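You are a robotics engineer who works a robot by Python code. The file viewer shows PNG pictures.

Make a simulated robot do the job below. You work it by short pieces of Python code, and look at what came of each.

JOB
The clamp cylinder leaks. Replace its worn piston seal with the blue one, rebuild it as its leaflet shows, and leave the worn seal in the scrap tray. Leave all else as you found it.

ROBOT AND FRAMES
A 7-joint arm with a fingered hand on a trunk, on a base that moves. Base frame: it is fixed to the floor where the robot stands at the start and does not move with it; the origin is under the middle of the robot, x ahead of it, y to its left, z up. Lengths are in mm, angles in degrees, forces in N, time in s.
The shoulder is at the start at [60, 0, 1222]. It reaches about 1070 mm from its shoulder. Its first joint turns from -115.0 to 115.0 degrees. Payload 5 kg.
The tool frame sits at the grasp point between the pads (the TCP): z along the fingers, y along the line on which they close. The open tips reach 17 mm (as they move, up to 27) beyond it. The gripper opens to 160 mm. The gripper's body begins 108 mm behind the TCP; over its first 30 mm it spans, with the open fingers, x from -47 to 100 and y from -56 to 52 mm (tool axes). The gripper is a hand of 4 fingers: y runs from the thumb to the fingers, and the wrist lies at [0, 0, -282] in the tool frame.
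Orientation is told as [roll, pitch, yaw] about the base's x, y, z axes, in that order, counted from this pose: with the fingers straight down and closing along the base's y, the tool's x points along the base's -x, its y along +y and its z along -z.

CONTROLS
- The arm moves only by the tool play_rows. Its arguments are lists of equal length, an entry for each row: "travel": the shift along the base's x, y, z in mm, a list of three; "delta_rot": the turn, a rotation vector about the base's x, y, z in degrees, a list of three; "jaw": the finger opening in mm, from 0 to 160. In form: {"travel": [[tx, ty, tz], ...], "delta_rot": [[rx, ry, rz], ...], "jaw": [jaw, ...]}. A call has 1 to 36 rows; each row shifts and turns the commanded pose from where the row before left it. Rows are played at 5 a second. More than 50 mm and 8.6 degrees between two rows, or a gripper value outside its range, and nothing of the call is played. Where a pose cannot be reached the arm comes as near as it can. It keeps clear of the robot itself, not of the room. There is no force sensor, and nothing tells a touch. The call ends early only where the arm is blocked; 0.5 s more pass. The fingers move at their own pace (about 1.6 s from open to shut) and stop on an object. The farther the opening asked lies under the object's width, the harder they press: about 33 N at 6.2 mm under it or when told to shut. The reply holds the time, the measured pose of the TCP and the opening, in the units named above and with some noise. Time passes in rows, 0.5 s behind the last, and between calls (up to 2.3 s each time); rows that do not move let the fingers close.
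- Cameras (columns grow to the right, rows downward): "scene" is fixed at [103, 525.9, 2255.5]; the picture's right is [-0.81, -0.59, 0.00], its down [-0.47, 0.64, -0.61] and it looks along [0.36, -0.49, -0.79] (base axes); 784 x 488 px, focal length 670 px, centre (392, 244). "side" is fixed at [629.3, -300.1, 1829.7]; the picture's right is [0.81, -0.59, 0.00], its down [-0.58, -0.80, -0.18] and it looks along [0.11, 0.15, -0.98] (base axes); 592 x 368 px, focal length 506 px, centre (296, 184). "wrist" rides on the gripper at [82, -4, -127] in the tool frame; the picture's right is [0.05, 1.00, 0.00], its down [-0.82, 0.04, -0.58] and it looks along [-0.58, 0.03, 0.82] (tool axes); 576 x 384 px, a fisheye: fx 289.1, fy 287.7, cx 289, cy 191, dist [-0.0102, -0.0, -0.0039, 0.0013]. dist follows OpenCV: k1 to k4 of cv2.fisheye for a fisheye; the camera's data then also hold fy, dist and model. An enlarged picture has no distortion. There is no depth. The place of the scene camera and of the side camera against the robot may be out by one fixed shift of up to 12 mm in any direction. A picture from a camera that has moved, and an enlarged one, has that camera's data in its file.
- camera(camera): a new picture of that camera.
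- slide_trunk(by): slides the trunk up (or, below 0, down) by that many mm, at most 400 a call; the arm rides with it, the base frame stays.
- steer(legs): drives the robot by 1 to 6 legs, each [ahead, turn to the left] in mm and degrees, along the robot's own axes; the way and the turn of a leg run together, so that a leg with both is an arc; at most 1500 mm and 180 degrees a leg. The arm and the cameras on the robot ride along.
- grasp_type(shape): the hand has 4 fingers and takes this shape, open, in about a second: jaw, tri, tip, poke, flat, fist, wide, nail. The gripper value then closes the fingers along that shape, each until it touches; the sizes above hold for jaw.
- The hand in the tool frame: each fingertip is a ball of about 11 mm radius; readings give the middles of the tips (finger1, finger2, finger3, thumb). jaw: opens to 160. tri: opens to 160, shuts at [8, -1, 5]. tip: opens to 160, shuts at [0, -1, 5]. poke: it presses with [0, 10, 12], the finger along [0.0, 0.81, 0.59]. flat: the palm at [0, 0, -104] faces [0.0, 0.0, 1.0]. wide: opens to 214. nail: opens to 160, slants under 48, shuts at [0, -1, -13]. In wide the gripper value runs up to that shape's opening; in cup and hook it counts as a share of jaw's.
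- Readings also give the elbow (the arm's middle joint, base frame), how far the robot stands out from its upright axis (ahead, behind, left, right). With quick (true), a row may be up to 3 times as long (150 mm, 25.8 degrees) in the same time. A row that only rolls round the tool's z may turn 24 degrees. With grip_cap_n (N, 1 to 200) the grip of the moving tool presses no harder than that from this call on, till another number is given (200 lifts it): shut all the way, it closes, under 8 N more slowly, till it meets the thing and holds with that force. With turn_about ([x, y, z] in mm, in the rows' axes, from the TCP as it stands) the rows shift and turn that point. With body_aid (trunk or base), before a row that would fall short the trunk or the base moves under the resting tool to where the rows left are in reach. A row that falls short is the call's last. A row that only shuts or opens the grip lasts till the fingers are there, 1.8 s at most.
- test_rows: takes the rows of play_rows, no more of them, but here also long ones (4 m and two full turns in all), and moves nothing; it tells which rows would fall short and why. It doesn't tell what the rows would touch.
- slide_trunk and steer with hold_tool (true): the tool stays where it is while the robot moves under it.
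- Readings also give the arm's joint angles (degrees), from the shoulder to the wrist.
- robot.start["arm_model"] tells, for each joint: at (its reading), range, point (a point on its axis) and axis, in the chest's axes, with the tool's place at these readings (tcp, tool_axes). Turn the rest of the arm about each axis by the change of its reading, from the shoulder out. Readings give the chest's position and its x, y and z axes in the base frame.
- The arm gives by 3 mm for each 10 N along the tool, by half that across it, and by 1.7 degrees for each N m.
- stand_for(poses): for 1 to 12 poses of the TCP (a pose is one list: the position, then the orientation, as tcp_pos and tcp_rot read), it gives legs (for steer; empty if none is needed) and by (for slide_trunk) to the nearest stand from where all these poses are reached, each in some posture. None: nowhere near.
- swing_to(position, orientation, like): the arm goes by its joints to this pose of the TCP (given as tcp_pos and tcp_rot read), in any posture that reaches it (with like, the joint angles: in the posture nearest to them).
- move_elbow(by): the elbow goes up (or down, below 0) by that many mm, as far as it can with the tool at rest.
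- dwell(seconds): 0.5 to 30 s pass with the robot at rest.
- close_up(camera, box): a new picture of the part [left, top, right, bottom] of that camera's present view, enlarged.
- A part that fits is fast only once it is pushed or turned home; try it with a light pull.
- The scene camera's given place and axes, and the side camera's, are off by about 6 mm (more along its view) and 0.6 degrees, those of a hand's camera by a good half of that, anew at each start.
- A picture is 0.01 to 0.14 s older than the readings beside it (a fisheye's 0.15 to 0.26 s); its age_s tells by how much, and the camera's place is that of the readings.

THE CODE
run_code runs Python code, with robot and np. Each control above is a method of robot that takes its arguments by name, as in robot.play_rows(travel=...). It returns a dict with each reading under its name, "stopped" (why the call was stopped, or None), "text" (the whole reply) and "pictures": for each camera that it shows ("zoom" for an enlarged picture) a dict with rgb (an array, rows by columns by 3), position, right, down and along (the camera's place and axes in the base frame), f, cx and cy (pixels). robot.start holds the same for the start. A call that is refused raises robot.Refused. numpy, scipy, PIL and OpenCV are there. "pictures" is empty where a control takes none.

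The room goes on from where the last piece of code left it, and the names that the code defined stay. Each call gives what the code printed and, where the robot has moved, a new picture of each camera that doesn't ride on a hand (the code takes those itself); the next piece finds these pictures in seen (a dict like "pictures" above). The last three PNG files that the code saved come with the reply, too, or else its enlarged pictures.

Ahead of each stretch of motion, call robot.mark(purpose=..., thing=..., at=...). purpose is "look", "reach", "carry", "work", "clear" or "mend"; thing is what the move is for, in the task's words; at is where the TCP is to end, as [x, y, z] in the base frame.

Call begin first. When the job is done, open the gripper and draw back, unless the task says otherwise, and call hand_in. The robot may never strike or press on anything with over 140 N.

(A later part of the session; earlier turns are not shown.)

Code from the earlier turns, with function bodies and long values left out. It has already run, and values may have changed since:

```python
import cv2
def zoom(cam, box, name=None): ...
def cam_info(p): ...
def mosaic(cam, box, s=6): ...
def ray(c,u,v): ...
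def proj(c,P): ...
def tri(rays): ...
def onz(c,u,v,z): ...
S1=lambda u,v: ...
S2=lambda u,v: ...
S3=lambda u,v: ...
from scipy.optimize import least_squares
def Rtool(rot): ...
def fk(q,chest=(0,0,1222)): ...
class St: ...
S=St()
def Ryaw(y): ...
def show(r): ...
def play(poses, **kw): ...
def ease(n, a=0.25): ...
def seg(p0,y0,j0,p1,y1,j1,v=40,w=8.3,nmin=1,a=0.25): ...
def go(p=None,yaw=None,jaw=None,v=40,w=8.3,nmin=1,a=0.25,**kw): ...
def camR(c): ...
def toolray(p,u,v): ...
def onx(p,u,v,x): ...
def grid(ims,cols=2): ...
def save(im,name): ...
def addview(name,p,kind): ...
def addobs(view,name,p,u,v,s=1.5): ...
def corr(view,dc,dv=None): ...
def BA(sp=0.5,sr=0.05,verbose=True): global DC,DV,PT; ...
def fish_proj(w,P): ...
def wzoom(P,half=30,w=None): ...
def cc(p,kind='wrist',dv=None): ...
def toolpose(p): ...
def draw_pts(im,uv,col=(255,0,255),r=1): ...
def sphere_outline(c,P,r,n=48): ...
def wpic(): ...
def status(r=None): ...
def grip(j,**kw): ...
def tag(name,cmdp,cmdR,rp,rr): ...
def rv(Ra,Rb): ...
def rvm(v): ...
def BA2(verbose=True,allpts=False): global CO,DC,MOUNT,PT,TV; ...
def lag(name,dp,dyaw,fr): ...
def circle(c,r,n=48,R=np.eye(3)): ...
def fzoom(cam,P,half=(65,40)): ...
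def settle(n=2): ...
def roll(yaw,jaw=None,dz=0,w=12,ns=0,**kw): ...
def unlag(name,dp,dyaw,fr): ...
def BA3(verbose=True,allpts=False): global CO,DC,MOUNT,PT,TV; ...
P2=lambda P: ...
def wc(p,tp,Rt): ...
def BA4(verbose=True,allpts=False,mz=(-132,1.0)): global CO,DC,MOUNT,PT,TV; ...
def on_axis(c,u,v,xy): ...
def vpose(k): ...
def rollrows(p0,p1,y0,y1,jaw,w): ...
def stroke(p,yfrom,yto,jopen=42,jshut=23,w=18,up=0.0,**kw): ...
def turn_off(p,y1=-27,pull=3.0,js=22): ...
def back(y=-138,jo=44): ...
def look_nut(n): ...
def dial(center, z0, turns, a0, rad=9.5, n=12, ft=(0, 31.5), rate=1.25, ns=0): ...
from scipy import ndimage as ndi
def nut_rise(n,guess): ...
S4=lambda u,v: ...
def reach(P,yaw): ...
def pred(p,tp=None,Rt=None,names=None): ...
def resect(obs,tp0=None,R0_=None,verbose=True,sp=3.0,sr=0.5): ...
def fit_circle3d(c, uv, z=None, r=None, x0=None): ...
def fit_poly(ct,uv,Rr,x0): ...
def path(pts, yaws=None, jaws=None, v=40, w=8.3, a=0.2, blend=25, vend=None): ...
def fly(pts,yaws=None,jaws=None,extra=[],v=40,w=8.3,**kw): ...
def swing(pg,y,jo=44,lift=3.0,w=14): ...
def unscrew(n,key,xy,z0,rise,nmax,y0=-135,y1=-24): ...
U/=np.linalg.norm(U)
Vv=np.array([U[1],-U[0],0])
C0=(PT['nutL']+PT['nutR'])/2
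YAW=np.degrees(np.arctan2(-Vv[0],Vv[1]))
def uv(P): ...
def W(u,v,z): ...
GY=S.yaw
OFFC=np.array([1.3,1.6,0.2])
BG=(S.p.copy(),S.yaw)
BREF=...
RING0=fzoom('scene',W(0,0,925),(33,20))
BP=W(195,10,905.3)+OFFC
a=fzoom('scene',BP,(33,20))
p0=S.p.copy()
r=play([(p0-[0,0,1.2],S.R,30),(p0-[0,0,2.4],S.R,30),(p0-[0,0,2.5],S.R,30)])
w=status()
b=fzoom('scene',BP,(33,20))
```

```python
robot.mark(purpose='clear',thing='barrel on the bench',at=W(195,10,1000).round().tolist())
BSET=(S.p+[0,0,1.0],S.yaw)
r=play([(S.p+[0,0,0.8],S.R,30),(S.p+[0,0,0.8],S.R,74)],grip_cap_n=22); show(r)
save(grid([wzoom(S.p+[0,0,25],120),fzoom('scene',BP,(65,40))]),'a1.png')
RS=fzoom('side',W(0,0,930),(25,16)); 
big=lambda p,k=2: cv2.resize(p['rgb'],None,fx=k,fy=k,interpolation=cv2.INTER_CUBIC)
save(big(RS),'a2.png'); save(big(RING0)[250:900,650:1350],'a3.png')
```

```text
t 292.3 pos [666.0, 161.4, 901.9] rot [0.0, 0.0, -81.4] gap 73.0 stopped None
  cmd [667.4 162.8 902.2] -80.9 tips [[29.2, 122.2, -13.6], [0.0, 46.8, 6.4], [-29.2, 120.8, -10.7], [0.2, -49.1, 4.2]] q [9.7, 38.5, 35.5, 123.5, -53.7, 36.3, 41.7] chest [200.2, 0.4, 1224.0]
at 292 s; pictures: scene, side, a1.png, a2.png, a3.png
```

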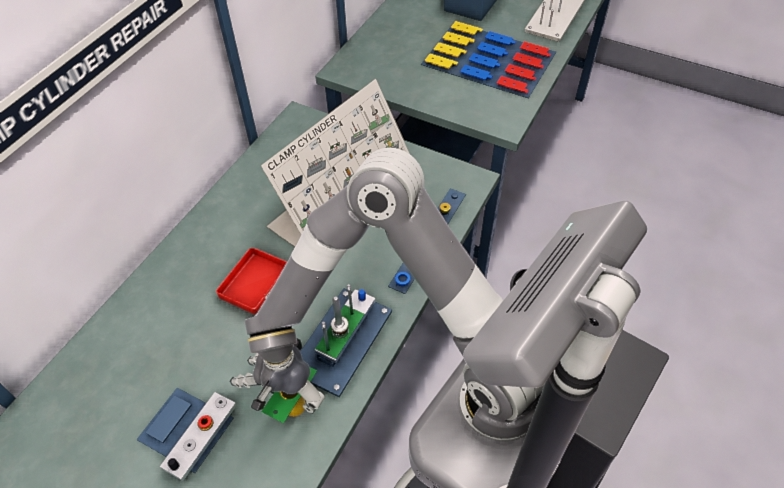

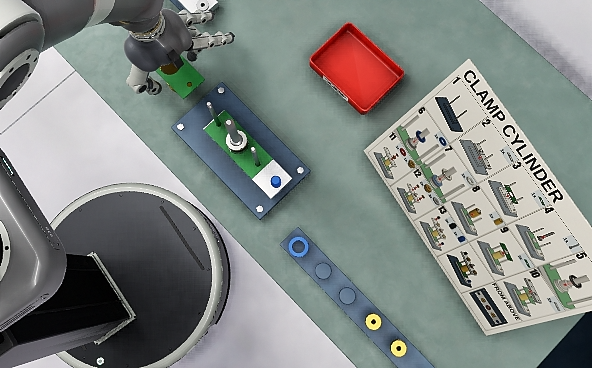

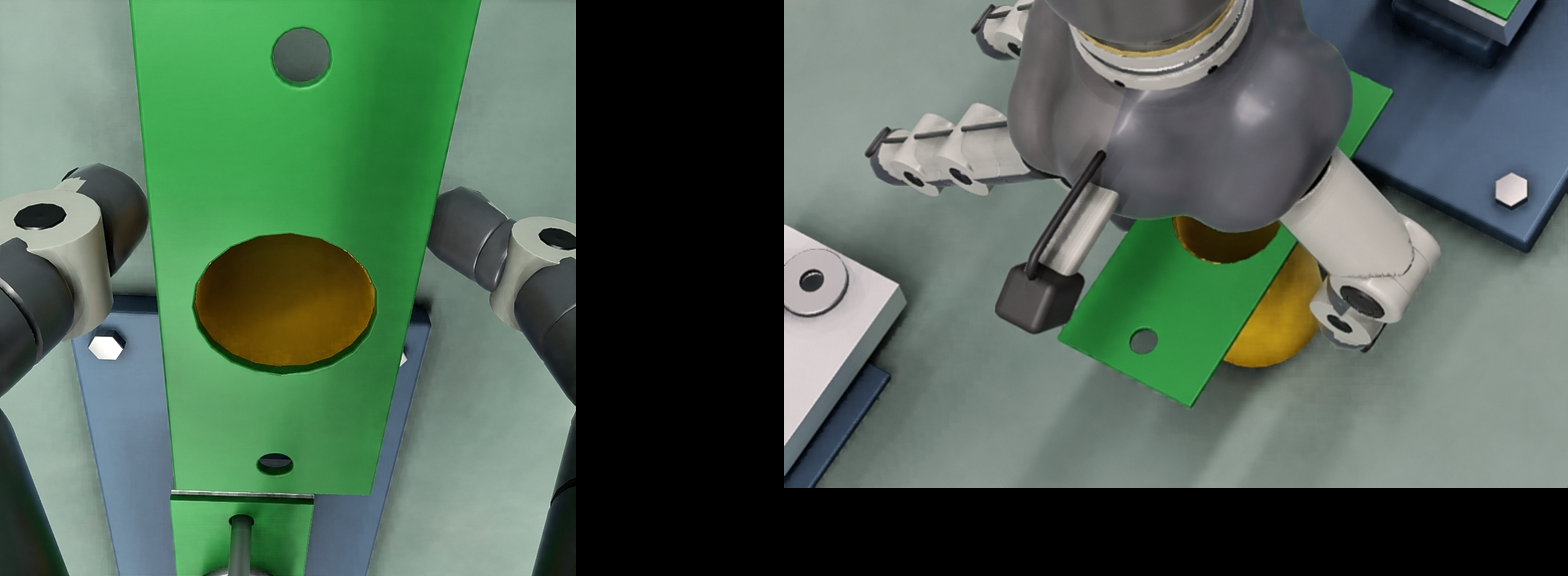

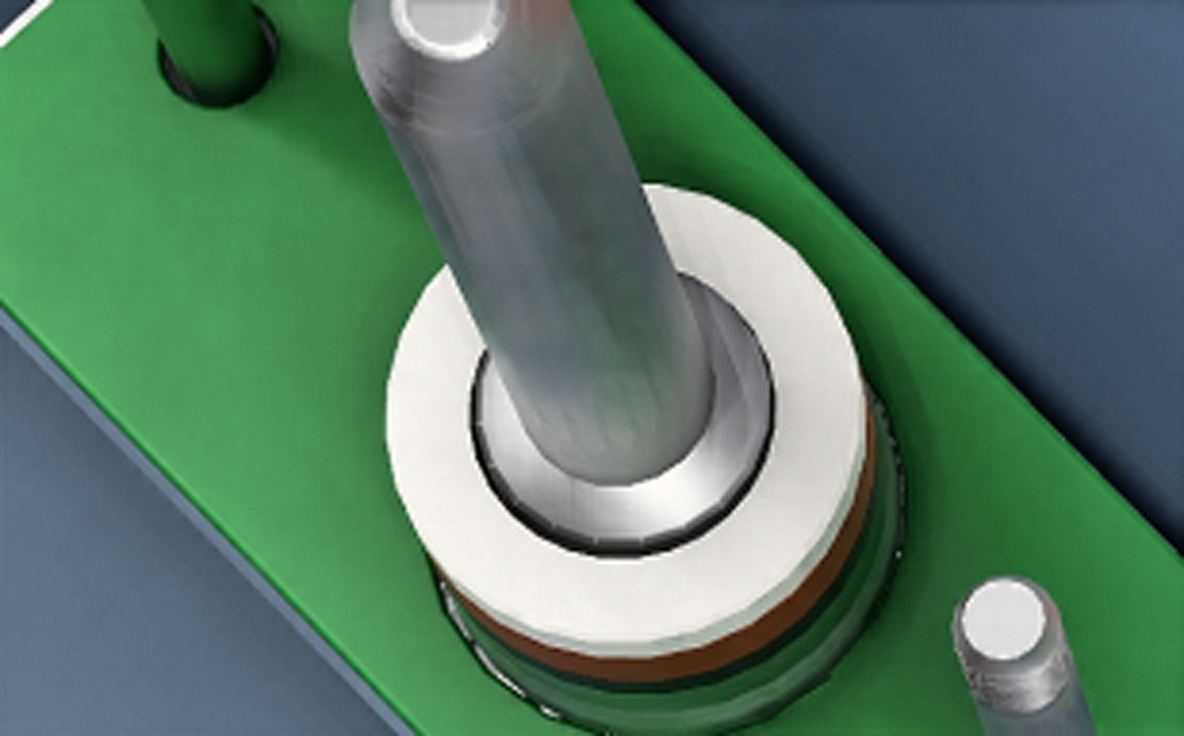

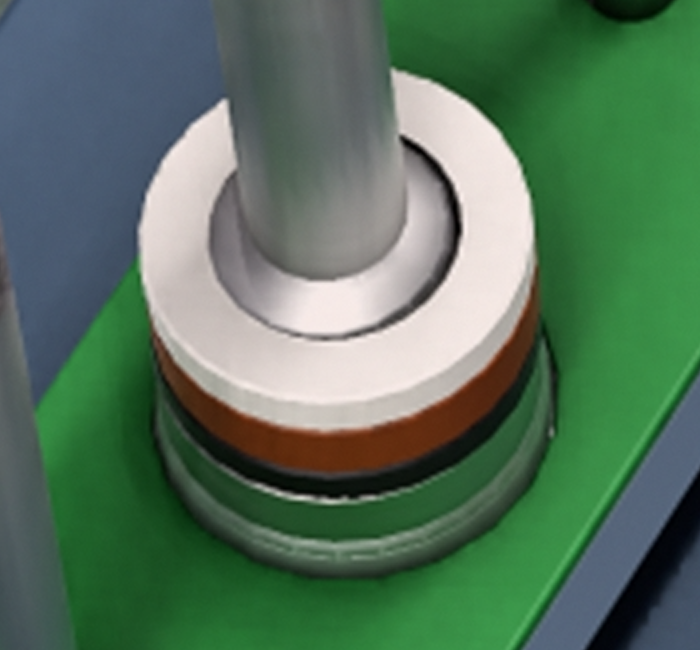

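```python
cs=cc(RS,'side'); cn=cc(RING0,'scene')
fs=lambda L:[((u-0.5)/2,(v-0.5)/2) for u,v in L]
fn=lambda L:[((u+650-0.5)/2,(v+250-0.5)/2) for u,v in L]
def fit_ring(views,x0):
    def f(x):
        res=[]
        for c,L in views:
            P=np.array([onz(c,u,v,x[2]) for u,v in L]); res+=list(np.hypot(P[:,0]-x[0],P[:,1]-x[1])-x[3])
        return np.array(res)
    s=least_squares(f,x0); return uv(s.x[:3]).round(2),s.x[3].round(2),np.abs(s.fun).max().round(2)
print('white outer',fit_ring([(cs,fs([(387,420),(650,183),(790,250),(863,400),(620,642),(470,595),(425,290),(790,575)])),(cn,fn([(139,235),(535,232),(338,402),(395,69),(200,355),(480,350),(490,125),(190,125)]))],[*C0[:2],930,18.5]))
print('white inner',fit_ring([(cs,fs([(471,415),(776,405),(620,559),(690,274),(520,522),(735,512)])),(cn,fn([(209,235),(462,230),(335,340),(405,135),(250,313),(425,308)]))],[*C0[:2],930,12]))
for nm,a in (('white/brown',(340,431)),('brown/black',(342,473)),('black/flange',(344,499)),('flange/spigot',(346,541)),('gasket',(348,577))):
    o,d=ray(cn,*fn([a])[0]); ts=np.linspace(1400,1700,30001); P=o+ts[:,None]*d; rr=np.hypot(P[:,0]-C0[0],P[:,1]-C0[1]); i=np.argmax(rr<(18.5 if nm!='gasket' else 19.3)); print(nm,P[i,2].round(1))
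```

```text
white outer (array([ -0.25,  -0.5 , 931.21]), np.float64(19.17), np.float64(0.49))
white inner (array([ -0.23,  -0.39, 931.56]), np.float64(12.37), np.float64(0.27))
white/brown 924.7
brown/black 916.7
black/flange 911.7
flange/spigot 903.5
gasket 897.9
at 292 s; pictures: none, as the robot has not moved
```

```python
robot.mark(purpose='reach',thing='white ring on the piston',at=W(0,0,939).round().tolist())
G=W(-0.2,-0.3,944)+OFFC
r=fly([S.p+[0,0,62],W(110,5,1065)+OFFC,W(0,0,1075)+OFFC,G+[0,0,60],G+[0,0,15],G+[0,0,0.5]],[GY]*6,[74,66,54,52,52,52],v=[22,45,40,35,25,7],extra=[(G+[0,0,0.1],Ryaw(GY),52),(G,Ryaw(GY),52)],grip_cap_n=7)
w=status()
W11=[wzoom(P,h,w) for P,h in ((W(0,0,928),65),(PT['rodtop'],50),(PT['tieL'],45),(PT['boltNR'],30),(PT['boltFR'],30),(PT['bluecap'],40))]
for p in W11: print(pred(p,names=['rodtop','tieL','tieR','boltNL','boltFL','boltNR','boltFR','bluecap','bp_NR','bp_FR']))
save(grid(W11,3),'a1.png'); save(grid([fzoom('scene',W(0,0,960),(55,34)),fzoom('side',PT['ped3']+[0,-30,0],(49,30))]),'a2.png')
```

```text
t 296.2 pos [686.9, -33.5, 945.8] rot [0.0, 0.0, -81.4] gap 51.2 stopped None
  cmd [686.7 -31.7 944.2] -80.9 tips [[30.1, 123.7, -14.9], [0.7, 36.6, 5.9], [-30.8, 124.6, -15.7], [0.1, -38.3, 4.9]] q [38.5, 31.9, 38.6, 125.5, -46.4, 39.4, 8.3] chest [200.2, 0.3, 1224.0]
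  cam-derived tcp [686.4 -34.9 945.8] rot [  0.1   -0.17 -81.3 ] minus cmd [-0.3 -3.3  1.6]
{'tieL': [354.0, 277.0]}
{'rodtop': [292.0, 357.0], 'tieR': [264.0, 356.0]}
{'tieL': [300.0, 412.0]}
{'boltNR': [302.0, 311.0], 'bp_NR': [488.0, 517.0]}
{'boltFR': [270.0, 317.0], 'bp_FR': [76.0, 507.0]}
{'bluecap': [289.0, 302.0], 'bp_FR': [483.0, 213.0], 'bp_NR': [92.0, 197.0]}
at 296 s; pictures: scene, side, a1.png, a2.png
```

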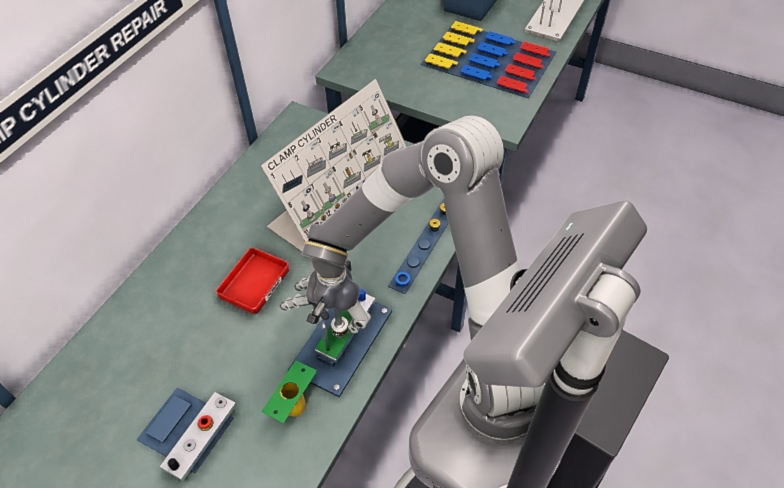

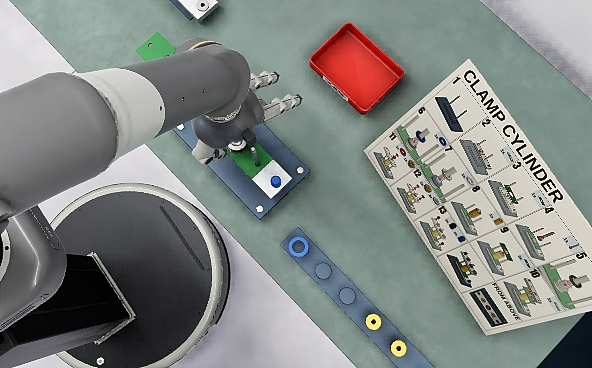

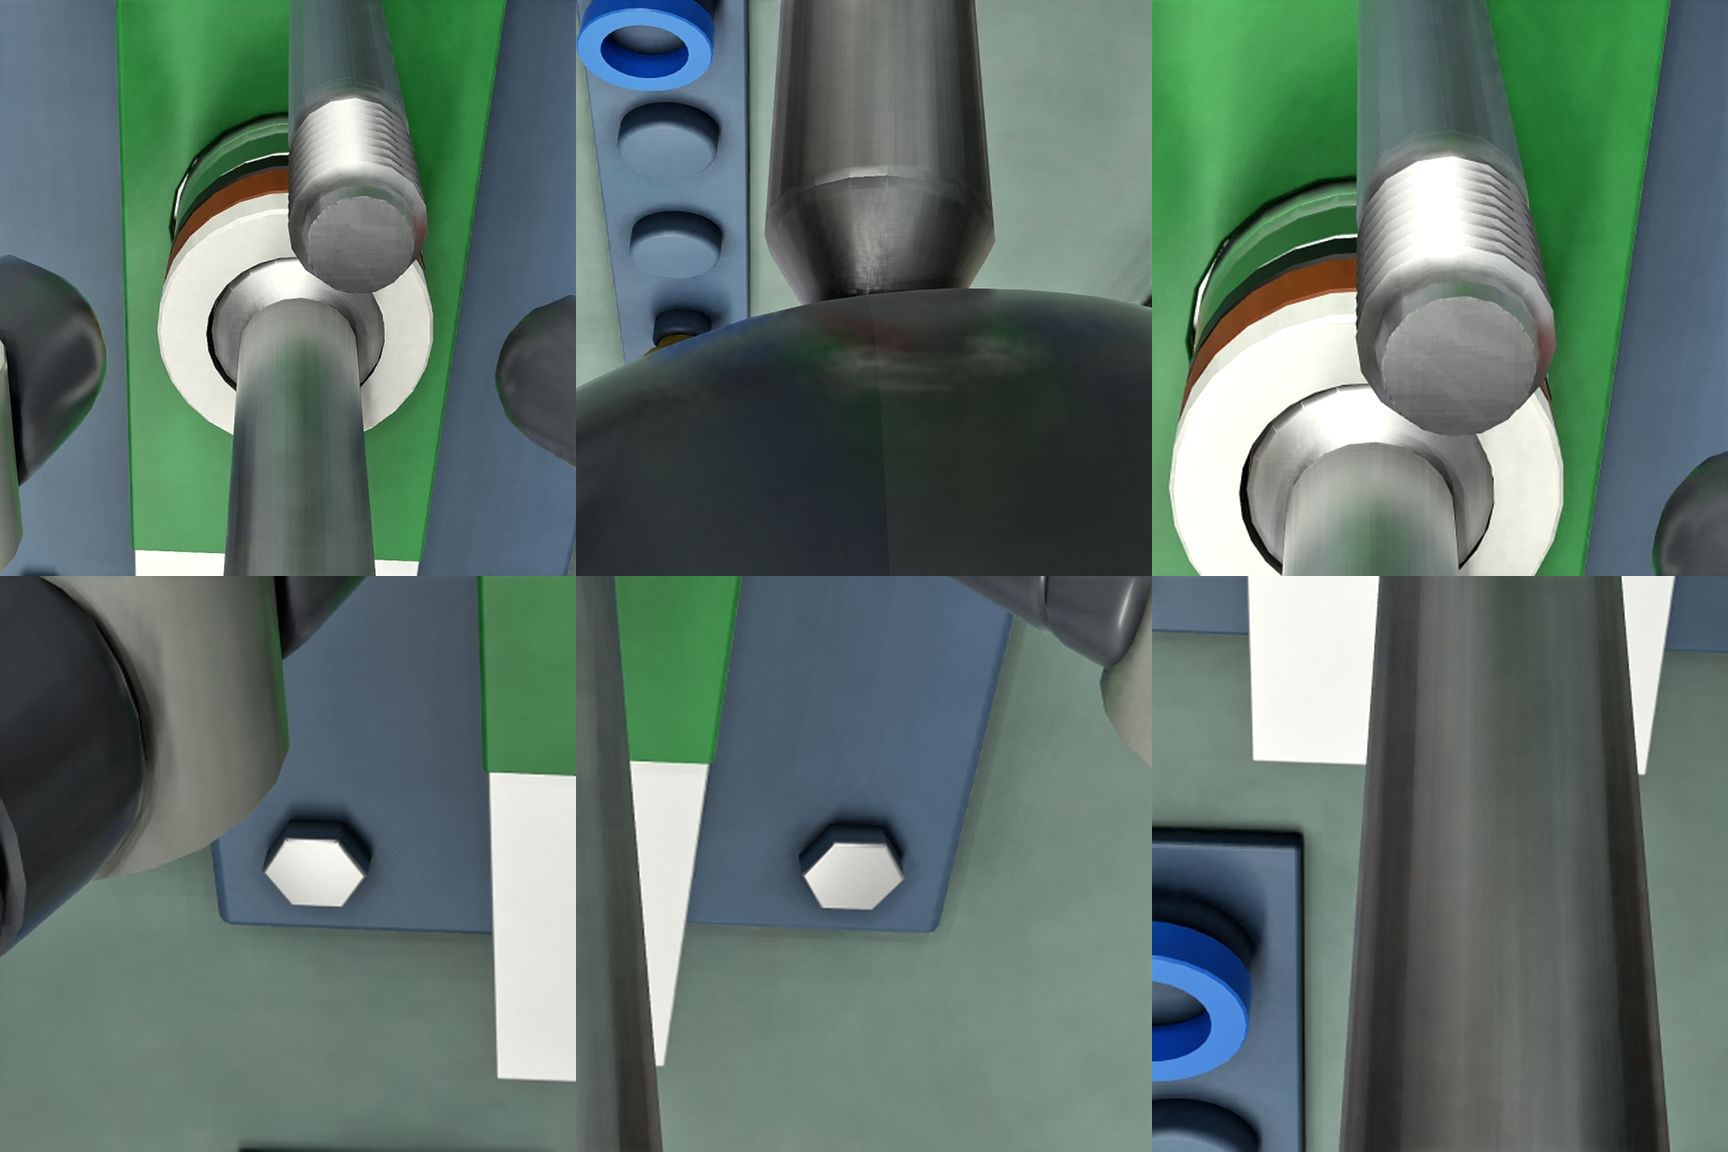

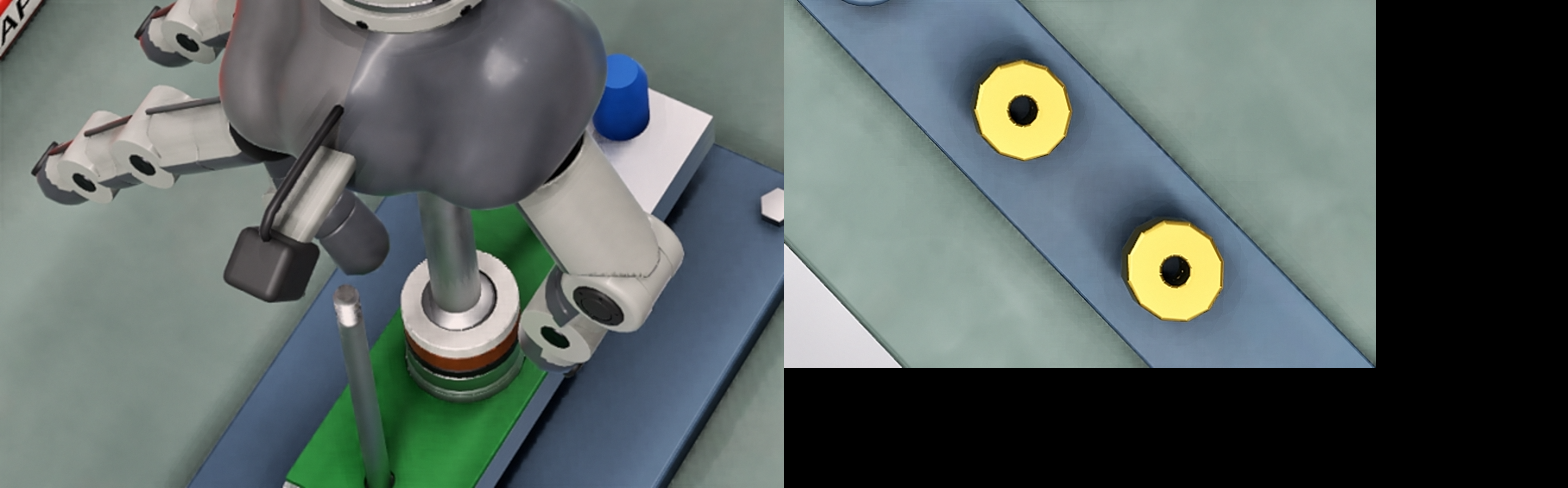

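```python
tp,Rt=resect([(W11[2],'tieL',309,364),(W11[3],'boltNR',314,297),(W11[4],'boltFR',278,300),(W11[3],'bp_NR',498,502),(W11[4],'bp_FR',88,490),(W11[1],'blue',68,51)])
print(uv(tp), rv(Rt,Ryaw(YAW)))
c=wc(W11[0],tp,Rt)
L=[(160,335),(431,335),(270,209),(178,262),(222,430),(370,428),(185,400)]
print('white',fit_ring([(c,L),(cs,fs([(387,420),(650,183),(790,250),(863,400),(620,642),(470,595),(425,290),(790,575)])),(cn,fn([(139,235),(535,232),(338,402),(395,69),(200,355),(480,350),(490,125),(190,125)]))],[*C0[:2],930,18.5]))
x,e=fit_circle3d(c,L,r=19,x0=[*C0[:2],930]); print(uv(x),e)
pn=fzoom('side',PT['ped3']+[0,-30,0],(49,30)); ps=fzoom('scene',PT['ped3']+[0,-30,10],(33,20)); save(ps,'a1.png')
```

```text
true-cmd [-0.41 -1.41  1.52 -0.01  0.01 -0.31] res [-0.   0.1 -0.2  0.1  0.5  0.1  0.5 -0.4 -0.5 -0.2 -0.5  0.4]
[ -0.14389896   0.60931784 945.71887754] [-0.01202193  0.01005702  0.09198803]
white (array([ -0.27,  -0.52, 931.29]), np.float64(19.17), np.float64(0.51))
[  0.34312166  -0.58039079 932.46833579] 0.36785067498559343
at 296 s; pictures: a1.png
```

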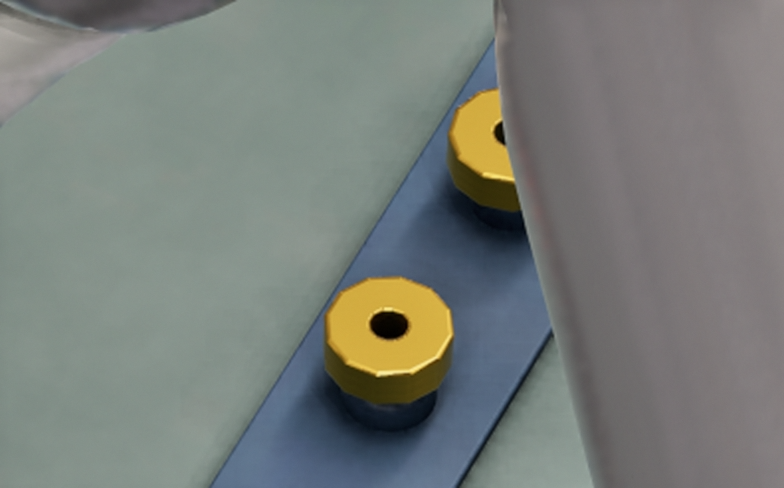

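```python
P,e=tri([ray(cc(pn,'side'),1023-784,110),ray(cc(ps,'scene'),389,324)]); print('parked nut R top',P.round(1),np.round(e,2)); PT['parkR']=P
PT['parkL']=onz(cc(pn,'side'),1175-784,271,P[2]); print(PT['parkL'].round(1))
p0=S.p.copy(); p1=p0-1.4*Vv-[0,0,7.3]
r=play([(p0+(p1-p0)*0.4,S.R,50),(p0+(p1-p0)*0.8,S.R,48),(p1,S.R,46),(p1,S.R,0),(p1,S.R,0)],grip_cap_n=7); show(r); w=status(); WG=S.p.copy()
save(grid([wzoom(W(0,0,928),65,w),fzoom('scene',W(0,0,935),(33,20))]),'a1.png')
```

```text
parked nut R top [ 699.8 -450.2  879.4] [0.07 0.07]
[ 708.9 -514.3  879.4]
t 298.6 pos [685.3, -32.9, 939.4] rot [0.0, 0.0, -81.4] gap 33.4 stopped None
  cmd [685.3 -31.9 936.9] -80.9 tips [[29.9, 107.9, -1.9], [-0.7, 27.2, 6.0], [-29.6, 104.1, 1.4], [-0.4, -28.7, 4.3]] q [37.9, 32.5, 37.7, 125.8, -47.0, 38.3, 9.3] chest [200.3, 0.3, 1224.0]
  cam-derived tcp [684.3 -34.6 939.5] rot [  0.06  -0.19 -81.37] minus cmd [-1.  -2.7  2.6]
at 299 s; pictures: scene, side, a1.png
```

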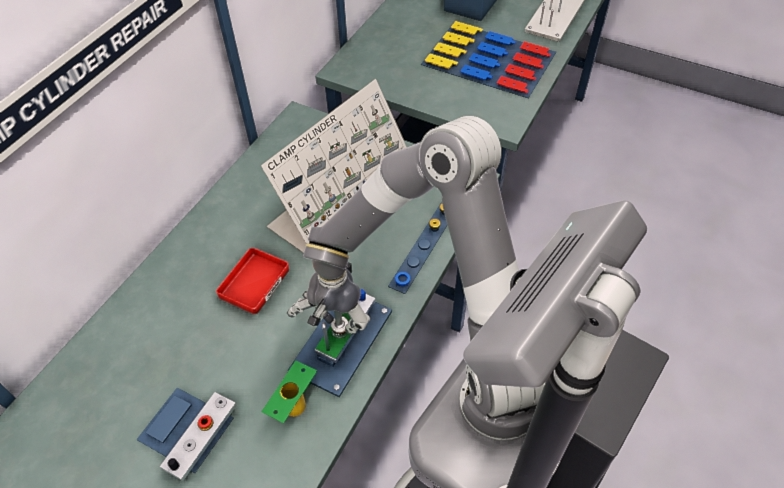

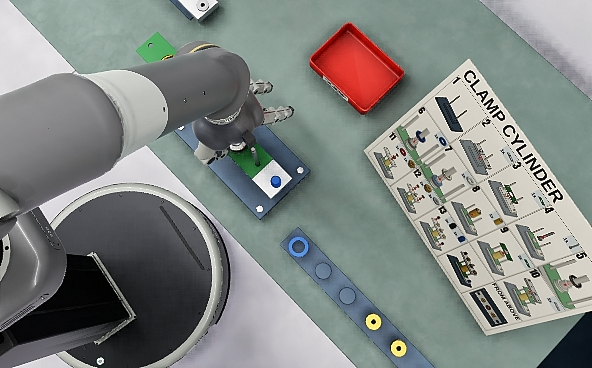

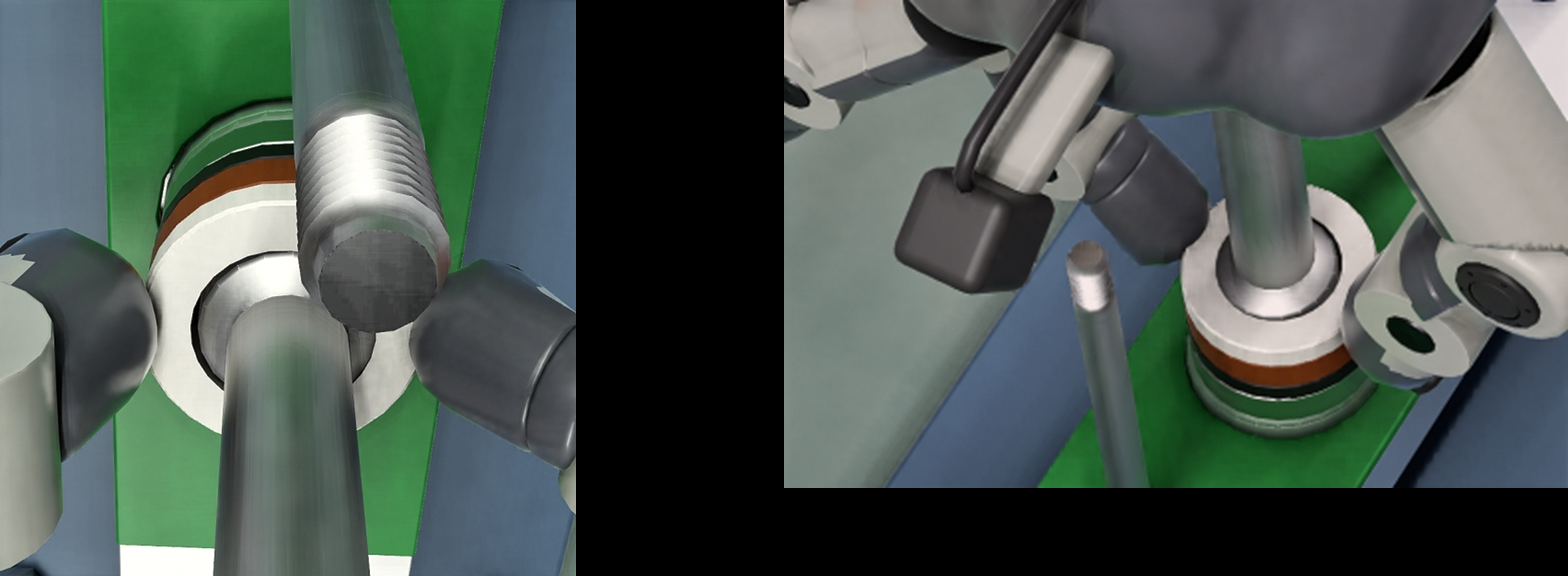

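```python
robot.mark(purpose='carry',thing='white ring to its pedestal',at=(PT['ped1']+[0,0,15]).round().tolist())
p0=S.p.copy(); r=play([(p0+[0,0,dz],S.R,0) for dz in (2,5,9,13,16,16.1)]); show(r); w=status()
save(grid([wzoom(W(0,0,938),65,w),fzoom('scene',W(0,0,940),(33,20))]),'a1.png')
```

```text
t 299.9 pos [684.2, -33.2, 953.7] rot [0.1, 0.0, -81.4] gap 33.1 stopped None
  cmd [685.3 -31.9 953. ] -80.9 tips [[29.5, 97.0, 4.1], [-0.7, 27.2, 6.0], [-29.6, 101.9, 2.6], [-0.4, -28.7, 4.3]] q [40.5, 30.9, 40.7, 126.0, -46.4, 40.5, 7.7] chest [200.1, 0.3, 1223.3]
  cam-derived tcp [683.  -34.1 953.4] rot [  0.15  -0.05 -81.4 ] minus cmd [-2.3 -2.2  0.4]
at 300 s; pictures: scene, side, a1.png
```

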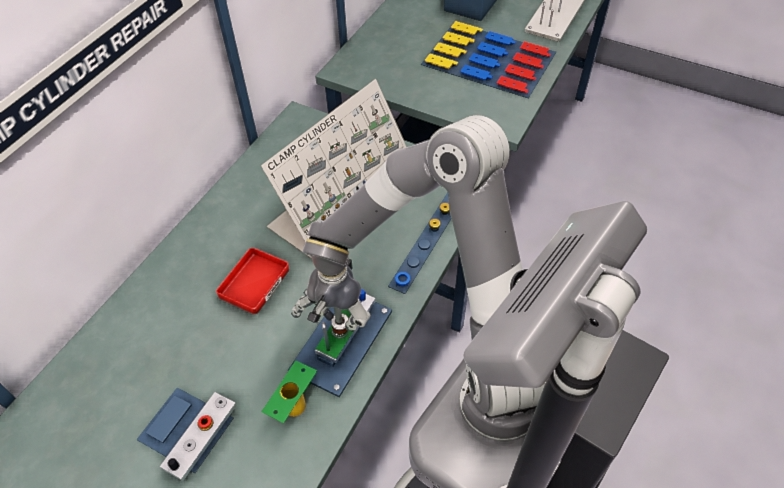

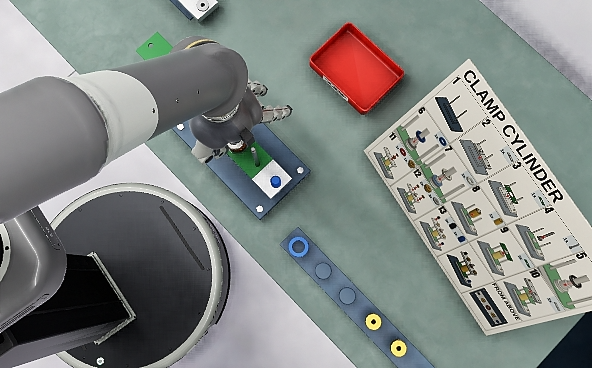

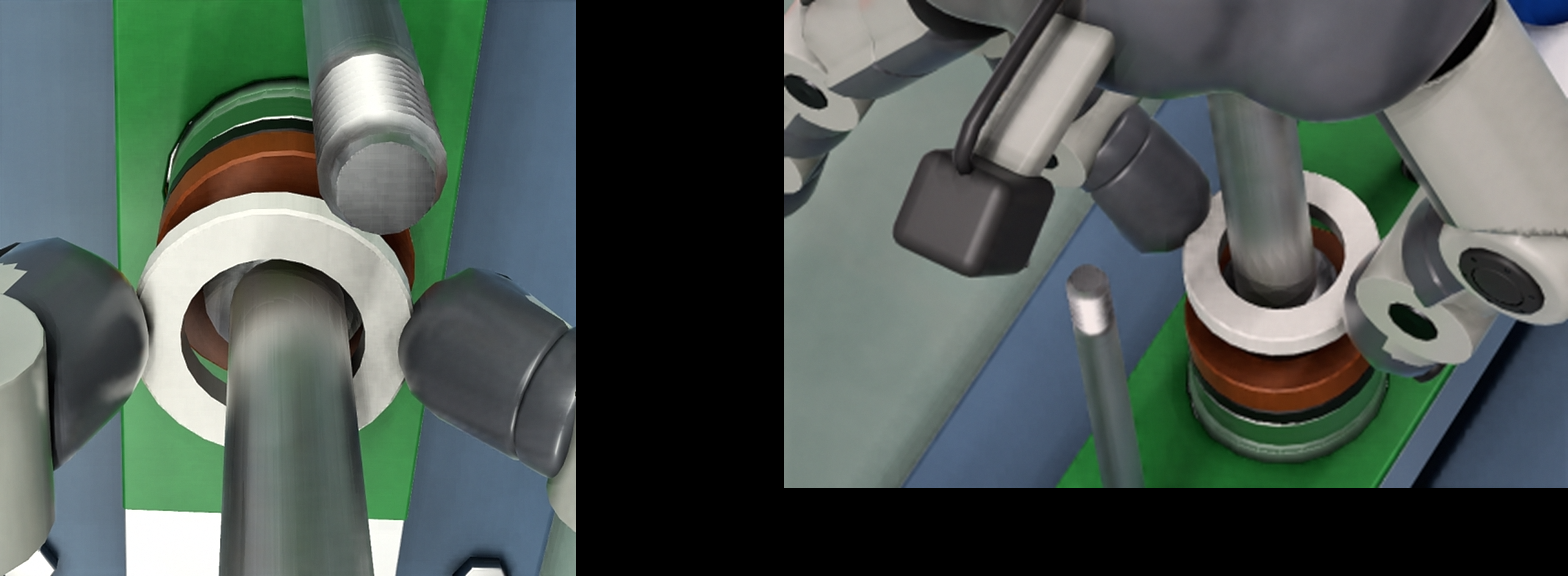

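```python
pw=wzoom(W(0,0,938),65,w); ct=wc(pw,np.zeros(3),np.eye(3))
def onzt(ct,u,v,z): o,d=ray(ct,u,v); return o+d*(z-o[2])/d[2]
print('ring in tool',fit_circle3d(ct,[(140,320),(272,209),(175,250),(380,255),(190,428),(222,446),(358,437),(395,400)],r=19.15,x0=[0,0,8]))
P=PT['ped1'].copy(); P[2]=861.9; P+=[0.8,1.2,14.2-1.3]
p0=S.p.copy()
r=fly([p0+[0,0,40],p0+[0,0,118],[684,-150,1062],[681,-290,960],P+[0,0,45],P+[0,0,15],P+[0,0,2]],v=[12,25,40,40,30,20,5],extra=[(P+[0,0,1.9],S.R,0)]); w=status()
pw=wzoom(S.p-[0,0,10],70,w); ps=fzoom('scene',PT['ped1']+[0,0,10],(33,20))
c=wc(pw,S.p+[-0.8,-1.2,1.3],S.R); im=pw['rgb'].copy(); draw_pts(im,proj(c,circle(PT['ped1']+[0,0,0.8],15.5)))
save(grid([im,ps]),'a1.png')
```

```text
ring in tool (array([-1.19400054,  0.4025467 ,  8.33265259]), np.float64(0.5696831070733595))
t 305.0 pos [678.8, -322.2, 877.5] rot [0.0, 0.0, -81.4] gap 33.1 stopped None
  cmd [ 680.2 -321.   876.7] -80.9 tips [[29.5, 97.0, 4.1], [-0.7, 27.2, 6.0], [-29.6, 101.9, 2.6], [-0.4, -28.7, 4.3]] q [62.3, 48.1, 30.8, 106.1, -50.6, 42.9, -26.7] chest [199.7, 0.1, 1221.9]
  cam-derived tcp [ 678.8 -322.7  878.6] rot [  0.11  -0.22 -81.35] minus cmd [-1.4 -1.7  1.9]
at 305 s; pictures: scene, side, a1.png
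```

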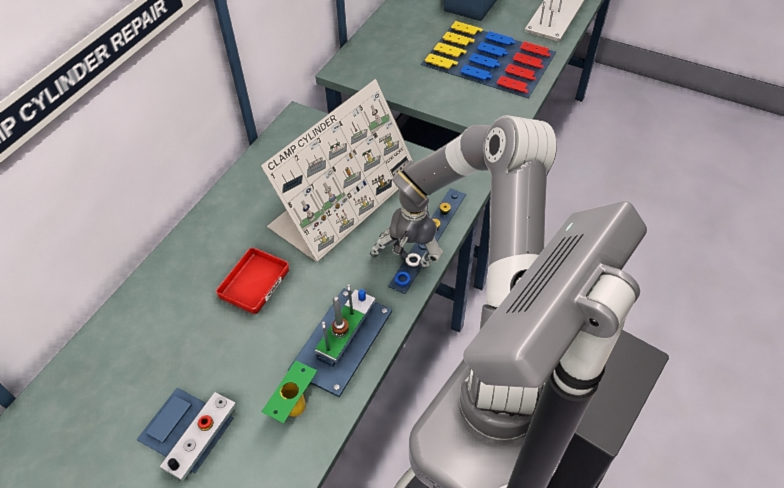

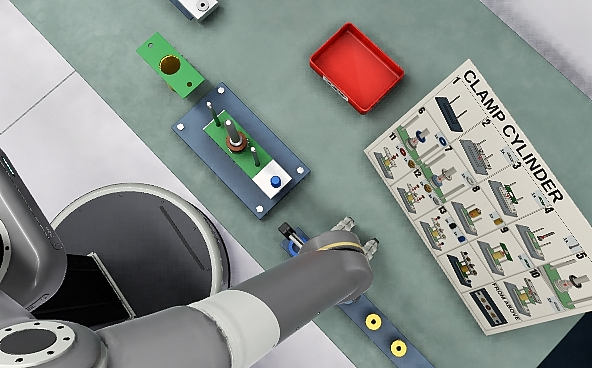

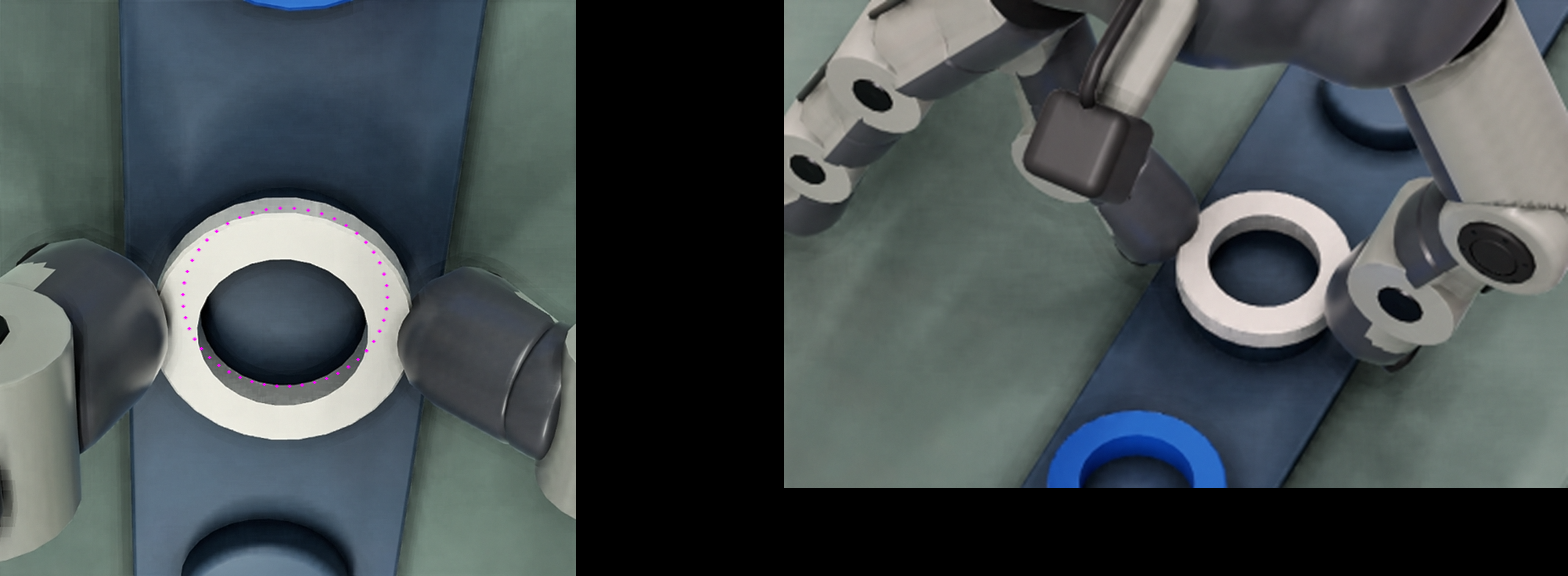

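```python
p0=S.p.copy(); p1=p0+0.9*U+[0.4,0,-2.3]
r=play([(p0+(p1-p0)*0.6,S.R,0),(p1,S.R,0),(p1+[0,0,-0.1],S.R,0)]); show(r)
robot.mark(purpose='clear',thing='white ring on its pedestal',at=(PT['ped1']+[0,0,60]).round().tolist())
r=play([(S.p,S.R,52)]); WSET=S.p.copy()
save(grid([wzoom(S.p-[0,0,10],70),fzoom('scene',PT['ped1']+[0,0,10],(33,20))]),'a1.png')
S.tilt=0.0
def Rty(yaw,tilt): return Ryaw(yaw)@rvm([0,tilt,0])
print(Rty(GY,23)[:,2]@U, Rty(GY,-23)[:,2]@U)
def path(pts,yaws=None,jaws=None,v=40,w=8.3,tilts=None):
    pts=[S.p]+[np.array(p,float) for p in pts]; n=len(pts)
    yaws=[S.yaw]+list(yaws if yaws is not None else [S.yaw]*(n-1)); jaws=[S.jaw]+list(jaws if jaws is not None else [S.jaw]*(n-1)); tilts=[S.tilt]+list(tilts if tilts is not None else [S.tilt]*(n-1))
    vs=list(v) if np.ndim(v) else [v]*(n-1)
    X=np.array([list(p)+[y,j,t] for p,y,j,t in zip(pts,yaws,jaws,tilts)])
    dur=np.array([max(np.linalg.norm(X[i+1,:3]-X[i,:3])/vs[i],np.hypot(X[i+1,3]-X[i,3],X[i+1,5]-X[i,5])/w,0.3) for i in range(n-1)])
    tk=np.concatenate([[0],np.cumsum(dur)]); dt=0.02; win=int(2.0/dt)
    t=np.arange(-2.0,tk[-1]+2.0+dt,dt); Y=np.stack([np.interp(t,tk,X[:,k]) for k in range(6)],1)
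    Y=ndi.uniform_filter1d(Y,win,axis=0,mode='nearest')
    N=int(np.ceil(tk[-1]+2.0)); ts=np.linspace(-1.0,tk[-1]+1.0,N+1)[1:]
    Z=np.stack([np.interp(ts,t,Y[:,k]) for k in range(6)],1); Z[-1]=X[-1]
    return [(z[:3],Rty(z[3],z[5]),z[4]) for z in Z],yaws[-1],tilts[-1]
def test(rows):
    tr=[];dr=[];jw=[];p=S.p.copy();R=S.R.copy()
    for pp,RR,j in rows[:36]:
        tr.append((pp-p).tolist()); dr.append(rv(RR,R).tolist()); jw.append(float(j)); p=pp;R=RR
    return robot.test_rows(travel=tr,delta_rot=dr,jaw=jw)['text']
def fly(pts,yaws=None,jaws=None,extra=[],v=40,w=8.3,tilts=None,creep=False,**kw):
    rows,y,t=path(pts,yaws,jaws,v,w,tilts)
    if creep: rows+=[(rows[-1][0]+[0,0,0.05],rows[-1][1],rows[-1][2]),rows[-1]]
    r=play(rows+extra,**kw); S.yaw=y; S.tilt=t; show(r); return r
```

```text
t 305.8 pos [679.8, -322.3, 875.7] rot [0.0, 0.0, -81.4] gap 33.1 stopped None
  cmd [ 680.5 -320.1  874.3] -80.9 tips [[29.5, 97.0, 4.1], [-0.7, 27.2, 6.0], [-29.6, 101.9, 2.6], [-0.4, -28.7, 4.3]] q [62.0, 48.4, 30.6, 106.0, -50.7, 42.7, -26.4] chest [199.6, 0.1, 1221.9]
0.39072160664729216 -0.39072160664729216
at 307 s; pictures: scene, side, a1.png
```

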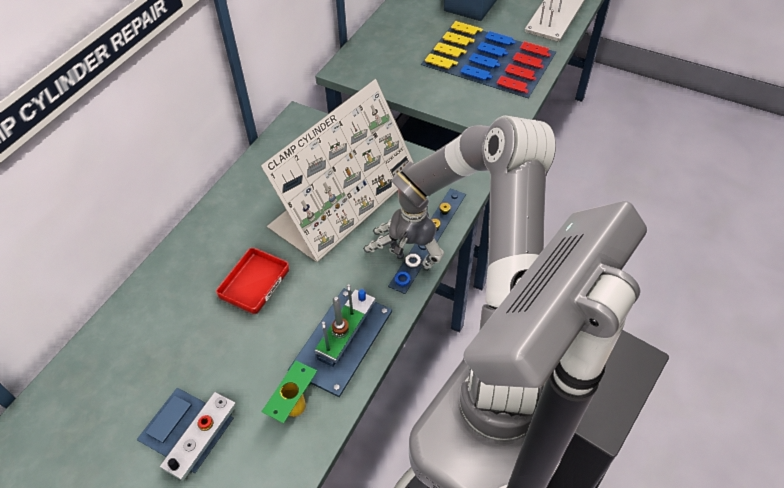

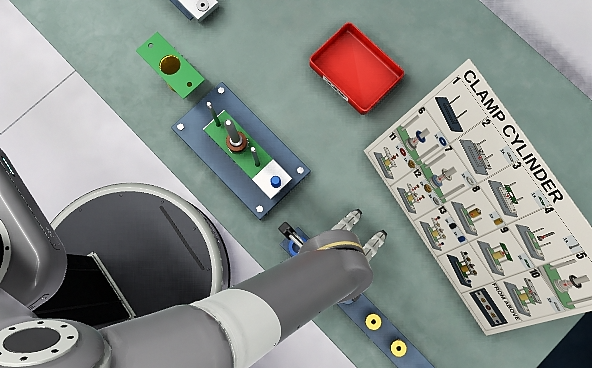

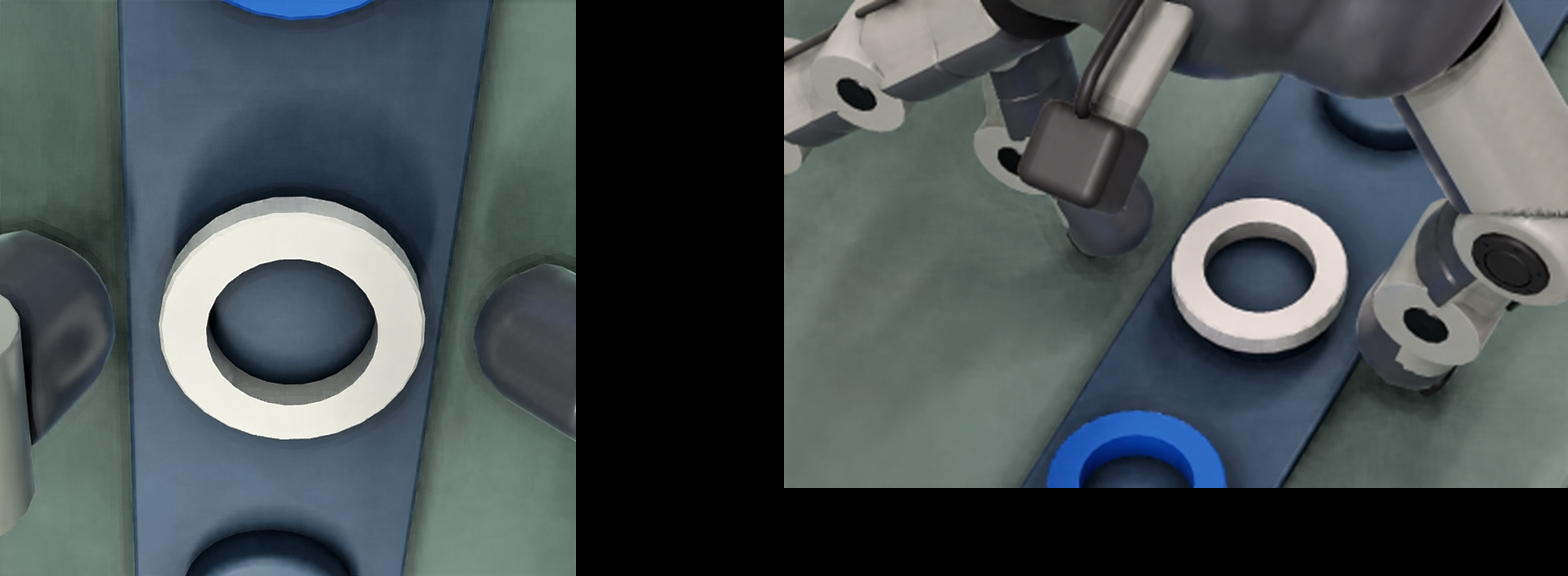

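```python
robot.mark(purpose='reach',thing='worn piston seal',at=W(2,0,931).round().tolist())
RB=Rty(GY,-23); G=W(0,-0.8,926+7)-RB@np.array([0,0,5.2])+np.array([0.7,1.4,-1.2])
args=dict(pts=[S.p+[0,0,45],[683,-170,1060],G+[0,-10,135],G+[0,0,110],G+[0,0,20],G+[0,0,0.5]],yaws=[GY]*6,jaws=[52]*6,tilts=[0,-12,-23,-23,-23,-23],v=[25,45,40,25,25,7])
t=test(path(**args)[0]); print(t)
assert t.startswith('every row')
r=fly(creep=True,**args); w=status()
W12=[wzoom(P,h,w) for P,h in ((W(0,0,922),65),(PT['rodtop'],50),(PT['tieL'],45),(PT['boltNR'],30),(PT['boltFR'],30),(PT['bluecap'],40))]
for p in W12: print(pred(p,names=['rodtop','tieL','tieR','boltNL','boltFL','boltNR','boltFR','bluecap','bp_NR','bp_FR']))
save(grid(W12,3),'a1.png'); save(grid([fzoom('scene',W(0,0,960),(55,34)),fzoom('side',W(0,0,1000),(49,30))]),'a2.png')
```

```text
every row is in reach
fingertips at the last pose, as now bent (base frame): [[795.0, 17.0, 933.0], [721.0, -28.0, 931.0], [807.0, -36.0, 959.0], [647.0, -38.0, 933.0]]
t 311.9 pos [683.3, -29.9, 936.5] rot [0.0, -22.8, -81.6] gap 50.6 stopped None
  cmd [685.2 -29.8 937.1] -80.9 tips [[30.1, 124.8, -14.9], [0.2, 36.8, 6.6], [-30.7, 125.5, -15.8], [0.0, -37.8, 4.7]] q [20.2, 34.1, 34.5, 127.6, -79.8, 54.4, 43.4] chest [199.8, 0.5, 1222.0]
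  cam-derived tcp [683.  -31.6 939. ] rot [  0.   -22.94 -81.55] minus cmd [-2.2 -1.9  1.9]
{'boltFR': [474.0, 447.0], 'boltNR': [22.0, 427.0], 'bp_FR': [363.0, 560.0], 'bp_NR': [127.0, 550.0]}
{'rodtop': [274.0, 552.0], 'tieL': [332.0, 173.0], 'tieR': [262.0, 277.0]}
{'tieL': [264.0, 257.0], 'tieR': [182.0, 379.0]}
{'boltNR': [284.0, 314.0], 'bp_NR': [471.0, 534.0]}
{'boltFR': [256.0, 320.0], 'bp_FR': [58.0, 521.0]}
{'bluecap': [269.0, 297.0], 'bp_FR': [465.0, 159.0], 'bp_NR': [74.0, 142.0]}
at 312 s; pictures: scene, side, a1.png, a2.png
```

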